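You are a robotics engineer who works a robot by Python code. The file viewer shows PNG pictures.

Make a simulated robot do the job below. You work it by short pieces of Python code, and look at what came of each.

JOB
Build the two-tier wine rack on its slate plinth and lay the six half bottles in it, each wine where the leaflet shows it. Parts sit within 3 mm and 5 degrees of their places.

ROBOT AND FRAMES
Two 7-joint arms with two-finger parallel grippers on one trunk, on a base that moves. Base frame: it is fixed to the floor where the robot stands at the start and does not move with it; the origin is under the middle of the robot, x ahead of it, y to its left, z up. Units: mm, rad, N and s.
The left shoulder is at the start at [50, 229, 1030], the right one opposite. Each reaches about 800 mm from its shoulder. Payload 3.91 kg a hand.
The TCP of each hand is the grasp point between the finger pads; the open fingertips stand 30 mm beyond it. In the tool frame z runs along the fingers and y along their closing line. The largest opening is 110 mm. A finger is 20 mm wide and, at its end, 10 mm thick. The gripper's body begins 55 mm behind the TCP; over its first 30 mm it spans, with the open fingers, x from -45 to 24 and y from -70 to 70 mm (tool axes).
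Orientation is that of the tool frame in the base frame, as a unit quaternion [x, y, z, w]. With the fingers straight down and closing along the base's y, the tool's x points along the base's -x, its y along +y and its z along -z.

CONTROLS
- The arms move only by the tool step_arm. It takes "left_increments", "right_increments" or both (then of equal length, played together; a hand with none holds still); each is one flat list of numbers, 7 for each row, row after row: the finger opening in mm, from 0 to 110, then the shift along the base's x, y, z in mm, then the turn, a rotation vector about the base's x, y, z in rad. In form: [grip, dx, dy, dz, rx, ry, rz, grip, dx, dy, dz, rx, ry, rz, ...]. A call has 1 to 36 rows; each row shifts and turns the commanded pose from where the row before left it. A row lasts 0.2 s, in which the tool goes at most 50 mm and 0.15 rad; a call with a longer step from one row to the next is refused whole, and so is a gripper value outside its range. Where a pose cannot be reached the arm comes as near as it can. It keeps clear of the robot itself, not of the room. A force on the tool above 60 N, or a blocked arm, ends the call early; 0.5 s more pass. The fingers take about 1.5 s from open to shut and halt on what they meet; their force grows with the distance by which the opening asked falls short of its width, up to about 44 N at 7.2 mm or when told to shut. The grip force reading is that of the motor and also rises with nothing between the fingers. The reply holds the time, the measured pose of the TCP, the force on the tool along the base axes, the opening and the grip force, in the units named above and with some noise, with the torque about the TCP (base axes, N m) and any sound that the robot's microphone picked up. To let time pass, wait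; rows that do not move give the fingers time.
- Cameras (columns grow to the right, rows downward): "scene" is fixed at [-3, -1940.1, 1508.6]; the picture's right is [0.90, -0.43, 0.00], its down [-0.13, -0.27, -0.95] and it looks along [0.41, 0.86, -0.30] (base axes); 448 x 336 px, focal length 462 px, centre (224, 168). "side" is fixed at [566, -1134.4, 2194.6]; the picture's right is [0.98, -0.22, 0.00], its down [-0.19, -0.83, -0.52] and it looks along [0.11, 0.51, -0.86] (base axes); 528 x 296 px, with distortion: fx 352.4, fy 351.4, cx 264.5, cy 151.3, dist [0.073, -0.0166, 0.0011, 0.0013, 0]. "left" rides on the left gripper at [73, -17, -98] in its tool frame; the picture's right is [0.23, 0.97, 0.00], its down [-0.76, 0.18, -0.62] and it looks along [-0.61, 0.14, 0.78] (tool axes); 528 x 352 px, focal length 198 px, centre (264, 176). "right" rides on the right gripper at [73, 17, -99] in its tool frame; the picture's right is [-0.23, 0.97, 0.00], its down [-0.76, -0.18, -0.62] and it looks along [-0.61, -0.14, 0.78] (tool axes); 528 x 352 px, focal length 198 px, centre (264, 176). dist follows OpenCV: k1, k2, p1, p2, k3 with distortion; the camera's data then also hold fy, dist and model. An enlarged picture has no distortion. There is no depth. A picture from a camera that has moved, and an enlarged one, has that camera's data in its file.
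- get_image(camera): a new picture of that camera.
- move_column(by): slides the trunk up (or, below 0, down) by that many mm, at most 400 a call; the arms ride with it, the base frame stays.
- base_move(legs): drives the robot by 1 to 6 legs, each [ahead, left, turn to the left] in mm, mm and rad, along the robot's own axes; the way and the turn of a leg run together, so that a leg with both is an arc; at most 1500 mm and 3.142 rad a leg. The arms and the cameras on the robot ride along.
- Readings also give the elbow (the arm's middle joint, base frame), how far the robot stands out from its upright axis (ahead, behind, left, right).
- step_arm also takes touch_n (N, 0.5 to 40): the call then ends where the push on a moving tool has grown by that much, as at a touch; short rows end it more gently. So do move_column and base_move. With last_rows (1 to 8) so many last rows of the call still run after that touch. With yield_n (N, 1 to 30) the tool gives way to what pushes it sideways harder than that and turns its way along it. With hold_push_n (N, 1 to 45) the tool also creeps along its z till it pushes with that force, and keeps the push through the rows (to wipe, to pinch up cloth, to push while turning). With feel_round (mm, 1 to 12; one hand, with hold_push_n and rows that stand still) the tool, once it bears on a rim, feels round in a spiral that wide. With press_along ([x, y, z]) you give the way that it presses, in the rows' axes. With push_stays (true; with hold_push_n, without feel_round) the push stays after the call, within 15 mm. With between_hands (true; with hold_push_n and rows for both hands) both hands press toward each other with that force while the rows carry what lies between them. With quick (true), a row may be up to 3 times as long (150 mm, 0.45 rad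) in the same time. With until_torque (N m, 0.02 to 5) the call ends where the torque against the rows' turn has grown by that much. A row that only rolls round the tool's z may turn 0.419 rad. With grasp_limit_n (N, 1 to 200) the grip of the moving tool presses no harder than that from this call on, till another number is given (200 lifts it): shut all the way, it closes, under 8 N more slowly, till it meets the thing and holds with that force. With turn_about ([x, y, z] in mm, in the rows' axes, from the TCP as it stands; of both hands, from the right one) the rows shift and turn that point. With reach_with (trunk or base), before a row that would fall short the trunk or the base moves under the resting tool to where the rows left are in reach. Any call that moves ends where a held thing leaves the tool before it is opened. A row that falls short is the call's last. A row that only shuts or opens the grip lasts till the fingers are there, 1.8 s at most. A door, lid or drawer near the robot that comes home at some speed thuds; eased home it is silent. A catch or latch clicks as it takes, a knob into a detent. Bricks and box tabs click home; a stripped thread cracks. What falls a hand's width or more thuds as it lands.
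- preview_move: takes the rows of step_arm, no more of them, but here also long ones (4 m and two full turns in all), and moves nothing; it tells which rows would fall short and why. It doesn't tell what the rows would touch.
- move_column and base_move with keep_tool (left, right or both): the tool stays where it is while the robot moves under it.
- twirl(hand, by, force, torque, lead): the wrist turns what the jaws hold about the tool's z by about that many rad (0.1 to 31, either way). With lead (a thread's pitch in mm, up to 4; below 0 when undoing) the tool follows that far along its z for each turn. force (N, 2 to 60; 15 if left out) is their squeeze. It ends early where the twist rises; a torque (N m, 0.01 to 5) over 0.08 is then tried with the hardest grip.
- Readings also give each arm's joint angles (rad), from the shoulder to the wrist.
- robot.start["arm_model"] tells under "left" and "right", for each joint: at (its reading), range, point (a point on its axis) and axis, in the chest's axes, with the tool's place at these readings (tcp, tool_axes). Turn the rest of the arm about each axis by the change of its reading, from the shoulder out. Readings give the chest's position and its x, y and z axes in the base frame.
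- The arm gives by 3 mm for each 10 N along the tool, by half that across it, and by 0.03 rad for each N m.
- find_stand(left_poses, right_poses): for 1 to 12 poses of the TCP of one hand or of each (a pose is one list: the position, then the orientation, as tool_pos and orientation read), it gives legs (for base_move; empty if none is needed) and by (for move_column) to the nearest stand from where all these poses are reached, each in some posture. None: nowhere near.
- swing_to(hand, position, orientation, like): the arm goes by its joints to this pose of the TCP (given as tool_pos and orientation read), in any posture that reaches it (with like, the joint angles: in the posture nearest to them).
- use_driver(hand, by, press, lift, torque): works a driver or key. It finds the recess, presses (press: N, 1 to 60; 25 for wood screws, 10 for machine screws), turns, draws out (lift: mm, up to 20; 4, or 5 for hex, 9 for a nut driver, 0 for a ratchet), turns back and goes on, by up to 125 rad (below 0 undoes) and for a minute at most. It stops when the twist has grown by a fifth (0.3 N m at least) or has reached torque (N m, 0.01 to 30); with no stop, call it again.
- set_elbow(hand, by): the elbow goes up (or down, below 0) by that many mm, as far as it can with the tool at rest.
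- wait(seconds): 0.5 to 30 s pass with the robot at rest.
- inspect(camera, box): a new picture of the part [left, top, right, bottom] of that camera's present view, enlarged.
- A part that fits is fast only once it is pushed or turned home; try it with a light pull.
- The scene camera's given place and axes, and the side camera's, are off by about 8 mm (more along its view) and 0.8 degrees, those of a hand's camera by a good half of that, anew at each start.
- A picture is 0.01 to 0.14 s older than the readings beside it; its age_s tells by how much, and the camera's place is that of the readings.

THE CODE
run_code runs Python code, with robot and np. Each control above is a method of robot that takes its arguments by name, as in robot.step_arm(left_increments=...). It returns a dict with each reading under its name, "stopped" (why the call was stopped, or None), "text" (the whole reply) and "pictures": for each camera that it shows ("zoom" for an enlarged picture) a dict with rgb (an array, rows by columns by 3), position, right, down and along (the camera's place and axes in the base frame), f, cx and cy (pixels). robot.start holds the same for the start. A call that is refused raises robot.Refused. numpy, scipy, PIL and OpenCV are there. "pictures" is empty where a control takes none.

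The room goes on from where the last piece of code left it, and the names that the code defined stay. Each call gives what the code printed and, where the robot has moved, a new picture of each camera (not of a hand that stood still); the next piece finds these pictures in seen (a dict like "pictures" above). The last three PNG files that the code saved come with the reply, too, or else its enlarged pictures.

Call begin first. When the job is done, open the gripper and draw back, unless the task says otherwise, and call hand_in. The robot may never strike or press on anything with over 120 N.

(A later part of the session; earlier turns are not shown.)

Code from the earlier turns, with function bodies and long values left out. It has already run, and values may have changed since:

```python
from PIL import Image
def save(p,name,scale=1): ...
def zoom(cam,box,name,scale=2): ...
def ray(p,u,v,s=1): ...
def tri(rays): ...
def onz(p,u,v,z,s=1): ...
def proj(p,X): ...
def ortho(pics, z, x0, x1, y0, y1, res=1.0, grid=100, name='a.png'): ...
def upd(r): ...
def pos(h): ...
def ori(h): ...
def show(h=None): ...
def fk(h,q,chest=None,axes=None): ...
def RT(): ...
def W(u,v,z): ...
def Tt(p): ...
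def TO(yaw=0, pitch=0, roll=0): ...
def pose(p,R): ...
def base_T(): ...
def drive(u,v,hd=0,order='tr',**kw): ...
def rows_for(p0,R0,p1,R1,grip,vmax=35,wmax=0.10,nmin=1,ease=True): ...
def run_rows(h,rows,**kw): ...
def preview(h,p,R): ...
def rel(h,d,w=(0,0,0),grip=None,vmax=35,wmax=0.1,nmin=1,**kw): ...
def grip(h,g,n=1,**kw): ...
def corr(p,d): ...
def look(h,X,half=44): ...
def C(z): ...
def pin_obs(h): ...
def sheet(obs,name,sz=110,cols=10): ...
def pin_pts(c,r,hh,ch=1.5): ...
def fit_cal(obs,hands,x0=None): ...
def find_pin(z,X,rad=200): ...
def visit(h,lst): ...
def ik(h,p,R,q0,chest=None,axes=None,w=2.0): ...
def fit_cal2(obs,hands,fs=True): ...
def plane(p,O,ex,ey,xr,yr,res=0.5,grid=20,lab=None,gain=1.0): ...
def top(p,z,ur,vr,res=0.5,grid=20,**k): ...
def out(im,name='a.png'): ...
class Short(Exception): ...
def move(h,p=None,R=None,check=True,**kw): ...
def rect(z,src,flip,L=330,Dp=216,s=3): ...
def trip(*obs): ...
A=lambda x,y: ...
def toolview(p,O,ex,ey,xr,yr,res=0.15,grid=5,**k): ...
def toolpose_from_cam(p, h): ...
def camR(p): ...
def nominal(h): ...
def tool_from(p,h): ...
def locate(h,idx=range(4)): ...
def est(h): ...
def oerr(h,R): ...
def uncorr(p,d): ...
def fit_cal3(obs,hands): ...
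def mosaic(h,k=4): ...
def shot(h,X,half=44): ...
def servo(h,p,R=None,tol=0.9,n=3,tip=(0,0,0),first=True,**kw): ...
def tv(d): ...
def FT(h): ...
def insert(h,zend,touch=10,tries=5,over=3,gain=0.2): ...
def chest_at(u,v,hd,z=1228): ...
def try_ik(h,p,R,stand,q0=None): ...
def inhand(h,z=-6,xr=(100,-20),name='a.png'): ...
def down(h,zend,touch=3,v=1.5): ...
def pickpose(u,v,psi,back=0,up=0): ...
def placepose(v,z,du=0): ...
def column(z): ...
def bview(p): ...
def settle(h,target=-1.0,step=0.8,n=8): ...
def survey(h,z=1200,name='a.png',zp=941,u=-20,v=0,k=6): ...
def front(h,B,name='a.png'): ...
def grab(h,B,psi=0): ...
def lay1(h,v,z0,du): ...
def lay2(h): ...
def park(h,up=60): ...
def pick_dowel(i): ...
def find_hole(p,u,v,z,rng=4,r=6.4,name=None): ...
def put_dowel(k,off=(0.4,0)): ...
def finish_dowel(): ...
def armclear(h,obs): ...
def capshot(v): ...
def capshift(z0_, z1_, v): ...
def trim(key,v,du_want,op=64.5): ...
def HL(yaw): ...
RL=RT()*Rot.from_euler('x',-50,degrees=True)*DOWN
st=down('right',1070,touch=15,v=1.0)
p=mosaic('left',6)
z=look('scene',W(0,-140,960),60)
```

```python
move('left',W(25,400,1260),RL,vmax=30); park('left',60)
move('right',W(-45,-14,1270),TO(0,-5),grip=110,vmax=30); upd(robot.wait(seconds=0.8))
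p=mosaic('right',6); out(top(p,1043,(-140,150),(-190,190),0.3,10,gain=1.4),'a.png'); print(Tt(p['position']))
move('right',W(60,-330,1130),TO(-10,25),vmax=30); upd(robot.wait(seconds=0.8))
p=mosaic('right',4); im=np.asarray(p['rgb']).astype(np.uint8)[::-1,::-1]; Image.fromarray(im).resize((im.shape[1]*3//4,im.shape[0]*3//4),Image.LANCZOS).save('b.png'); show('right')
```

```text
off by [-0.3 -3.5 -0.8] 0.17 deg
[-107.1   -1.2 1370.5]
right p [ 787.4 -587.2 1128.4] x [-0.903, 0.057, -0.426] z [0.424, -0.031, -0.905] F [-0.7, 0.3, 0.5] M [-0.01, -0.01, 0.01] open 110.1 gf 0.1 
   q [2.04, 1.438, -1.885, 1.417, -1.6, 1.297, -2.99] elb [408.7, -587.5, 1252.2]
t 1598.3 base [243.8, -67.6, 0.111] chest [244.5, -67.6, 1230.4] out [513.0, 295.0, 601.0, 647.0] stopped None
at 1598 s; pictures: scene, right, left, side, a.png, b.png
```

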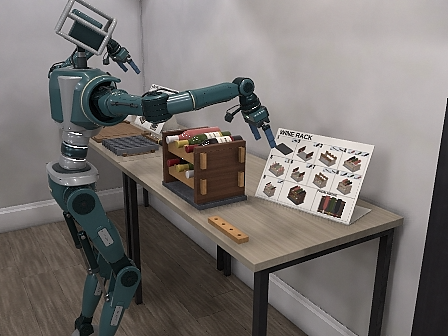

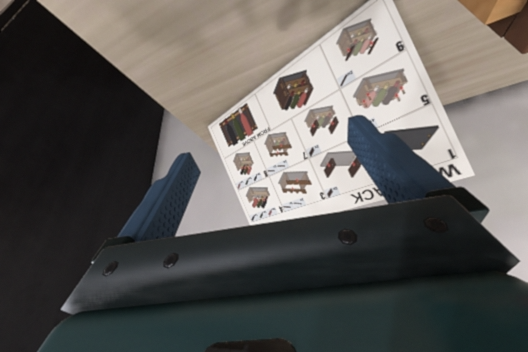

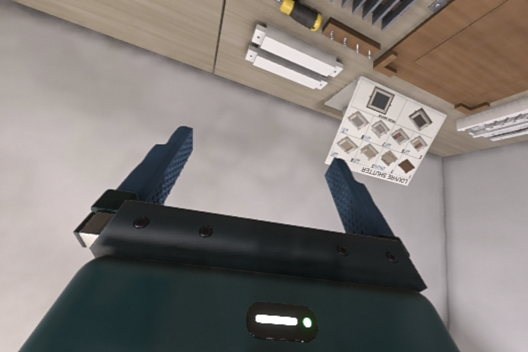

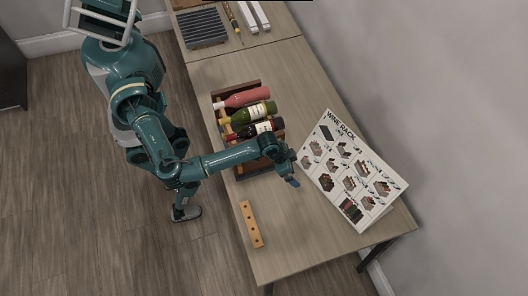

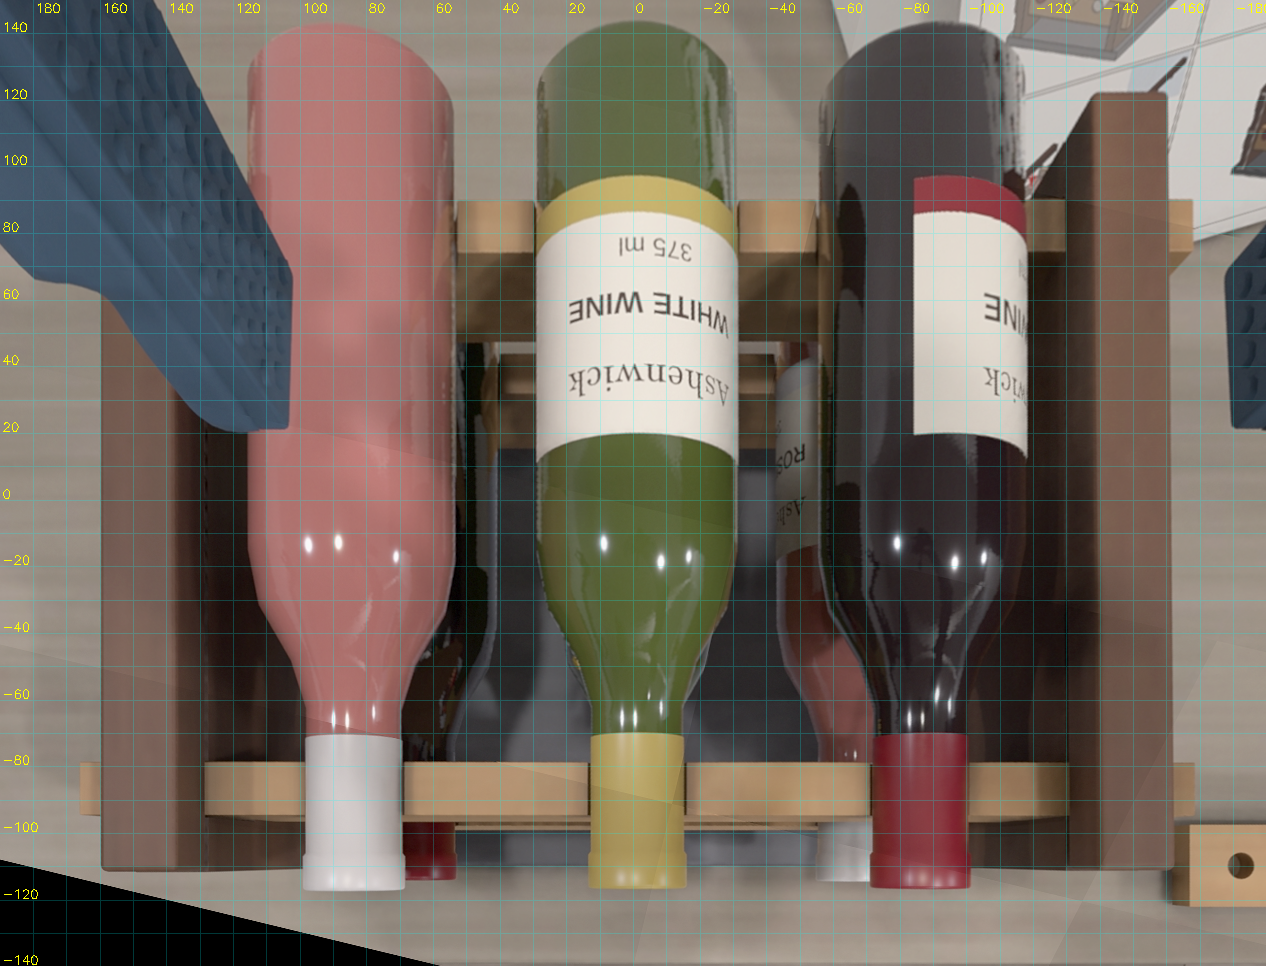

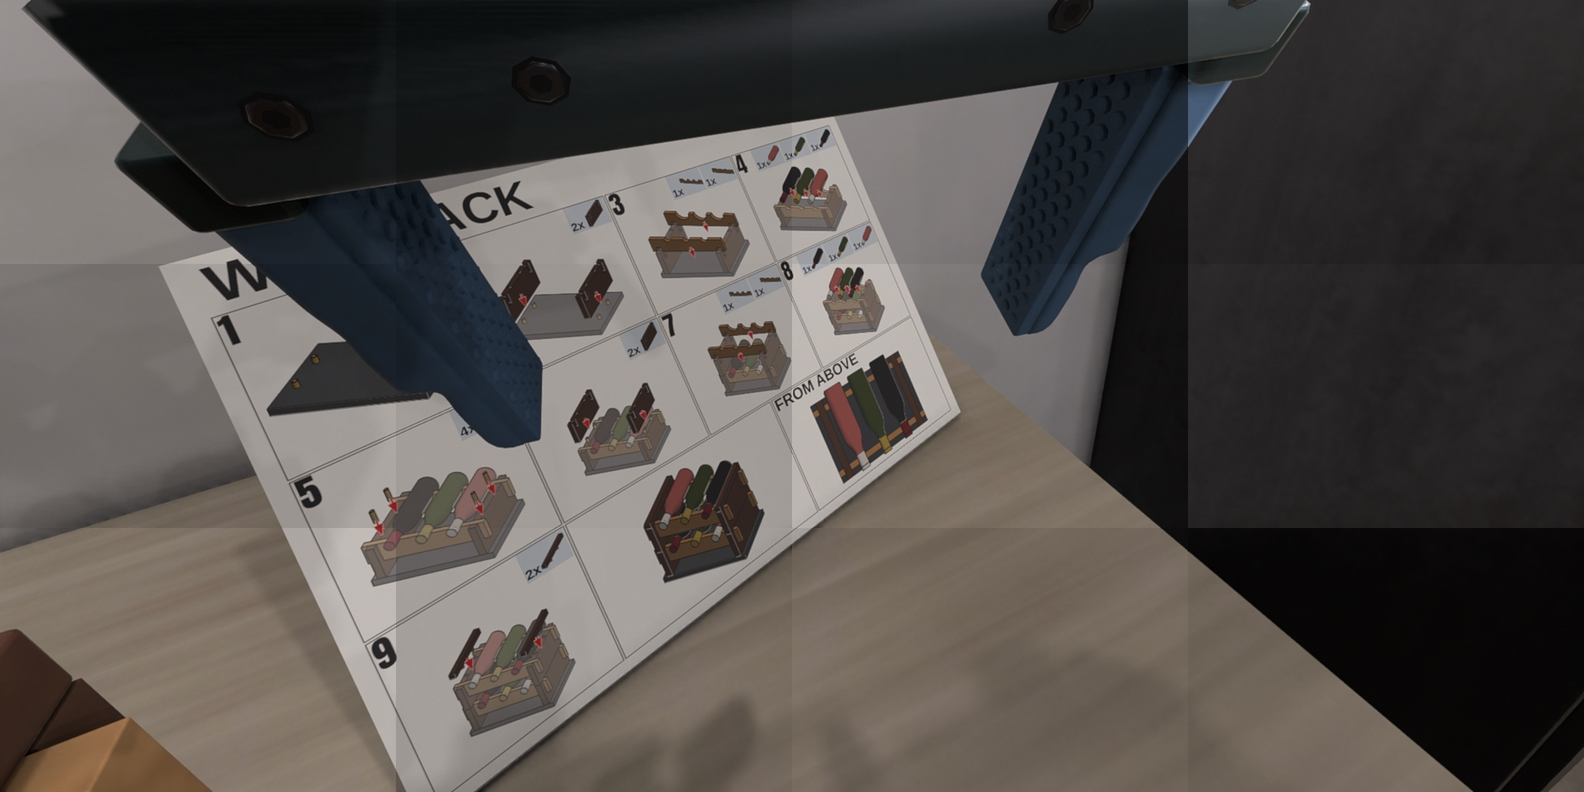

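```python
move('right',W(20,-280,1260),TO(-10,30),vmax=30); park('right',70)
drive(-680,200,0); upd(robot.wait(seconds=2)); show('left'); show('right')
z=look('scene',W(0,0,950),70); save(z,'a.png',2)
z=look('side',W(0,0,950),70); save(z,'b.png',2)
```

```text
off by [-0.6 -3.9  0.3] 0.16 deg
base [-673.5  202.7    0. ] None
left p [ 322.   321.3 1281.7] x [-0.732, -0.222, -0.644] z [0.617, 0.184, -0.765] F [0.0, 0.3, 0.6] M [-0.03, 0.02, 0.02] open 109.7 gf 0.1 
   q [1.307, 1.6, -0.553, 2.117, -1.616, 1.67, -2.48] elb [-9.3, 398.2, 1249.0]
t 1605.7 base [-1.6, -144.1, 0.115] chest [-0.7, -145.2, 1230.9] out [414.0, 295.0, 601.0, 599.0] stopped None
right p [ 422.3 -528.2 1301.2] x [-0.766, 0.048, -0.641] z [0.64, -0.037, -0.767] F [-0.6, -0.5, -0.1] M [0.01, 0.02, -0.01] open 110.1 gf 0.0 
   q [2.356, 1.546, -1.552, 2.058, -1.611, 1.728, -2.503] elb [130.0, -672.4, 1251.7]
t 1605.7 base [-1.6, -144.1, 0.115] chest [-0.7, -145.2, 1230.9] out [414.0, 295.0, 601.0, 599.0] stopped None
at 1606 s; pictures: scene, right, left, side, a.png, b.png
```

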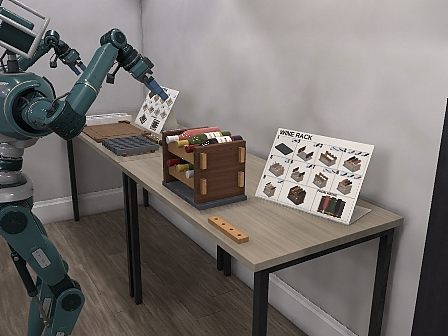

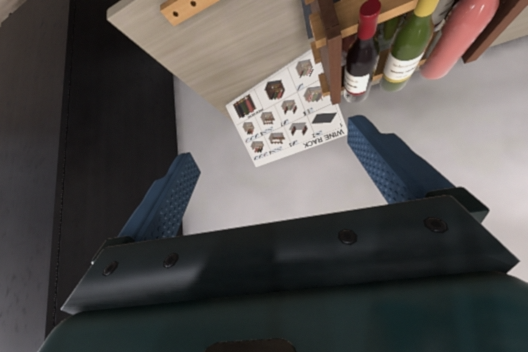

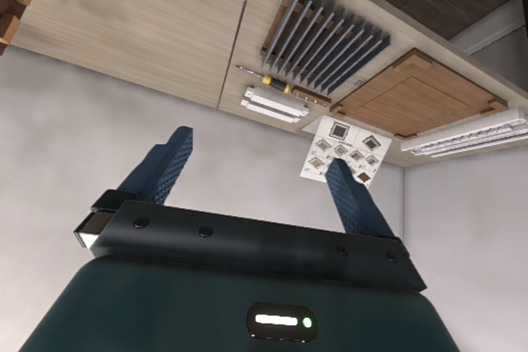

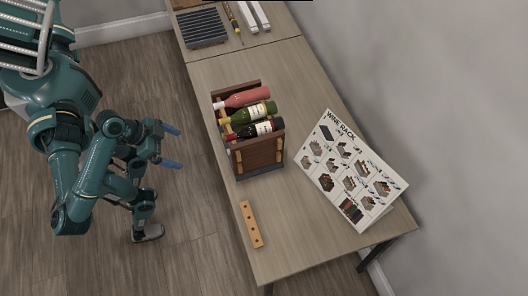

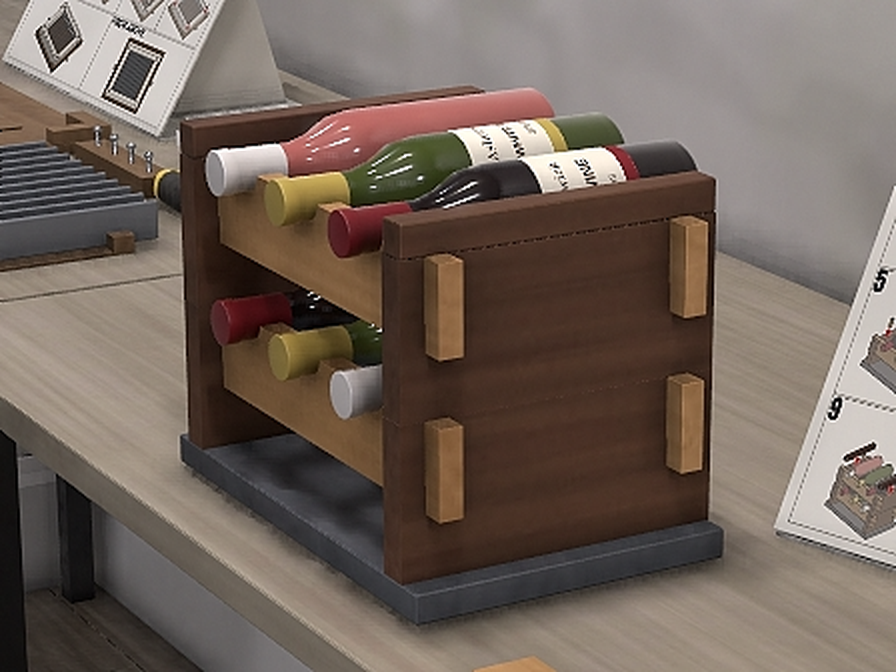

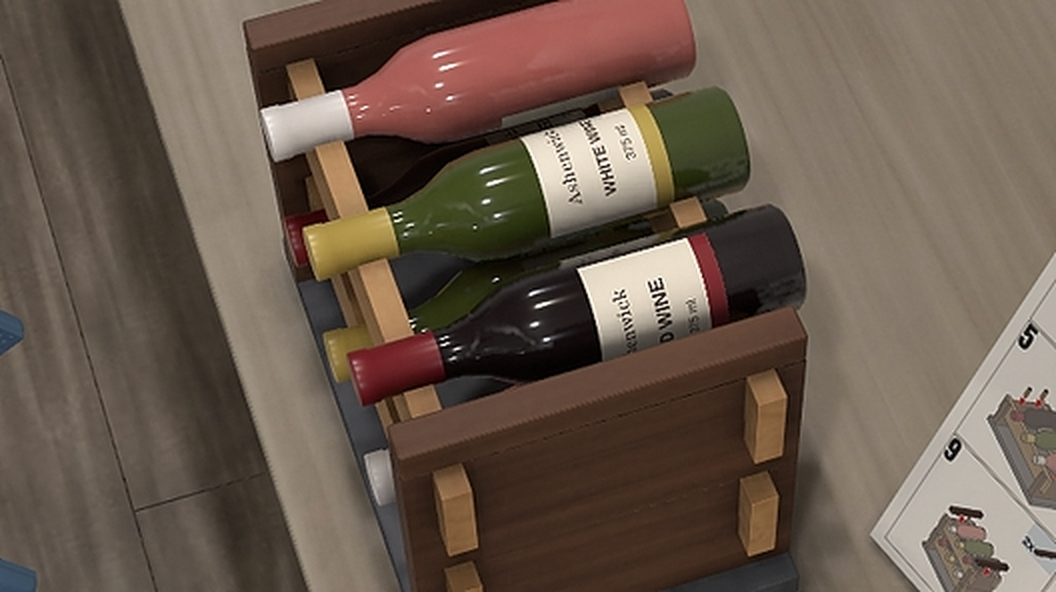

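Request:
hand_in()

```text
Handed in.
```

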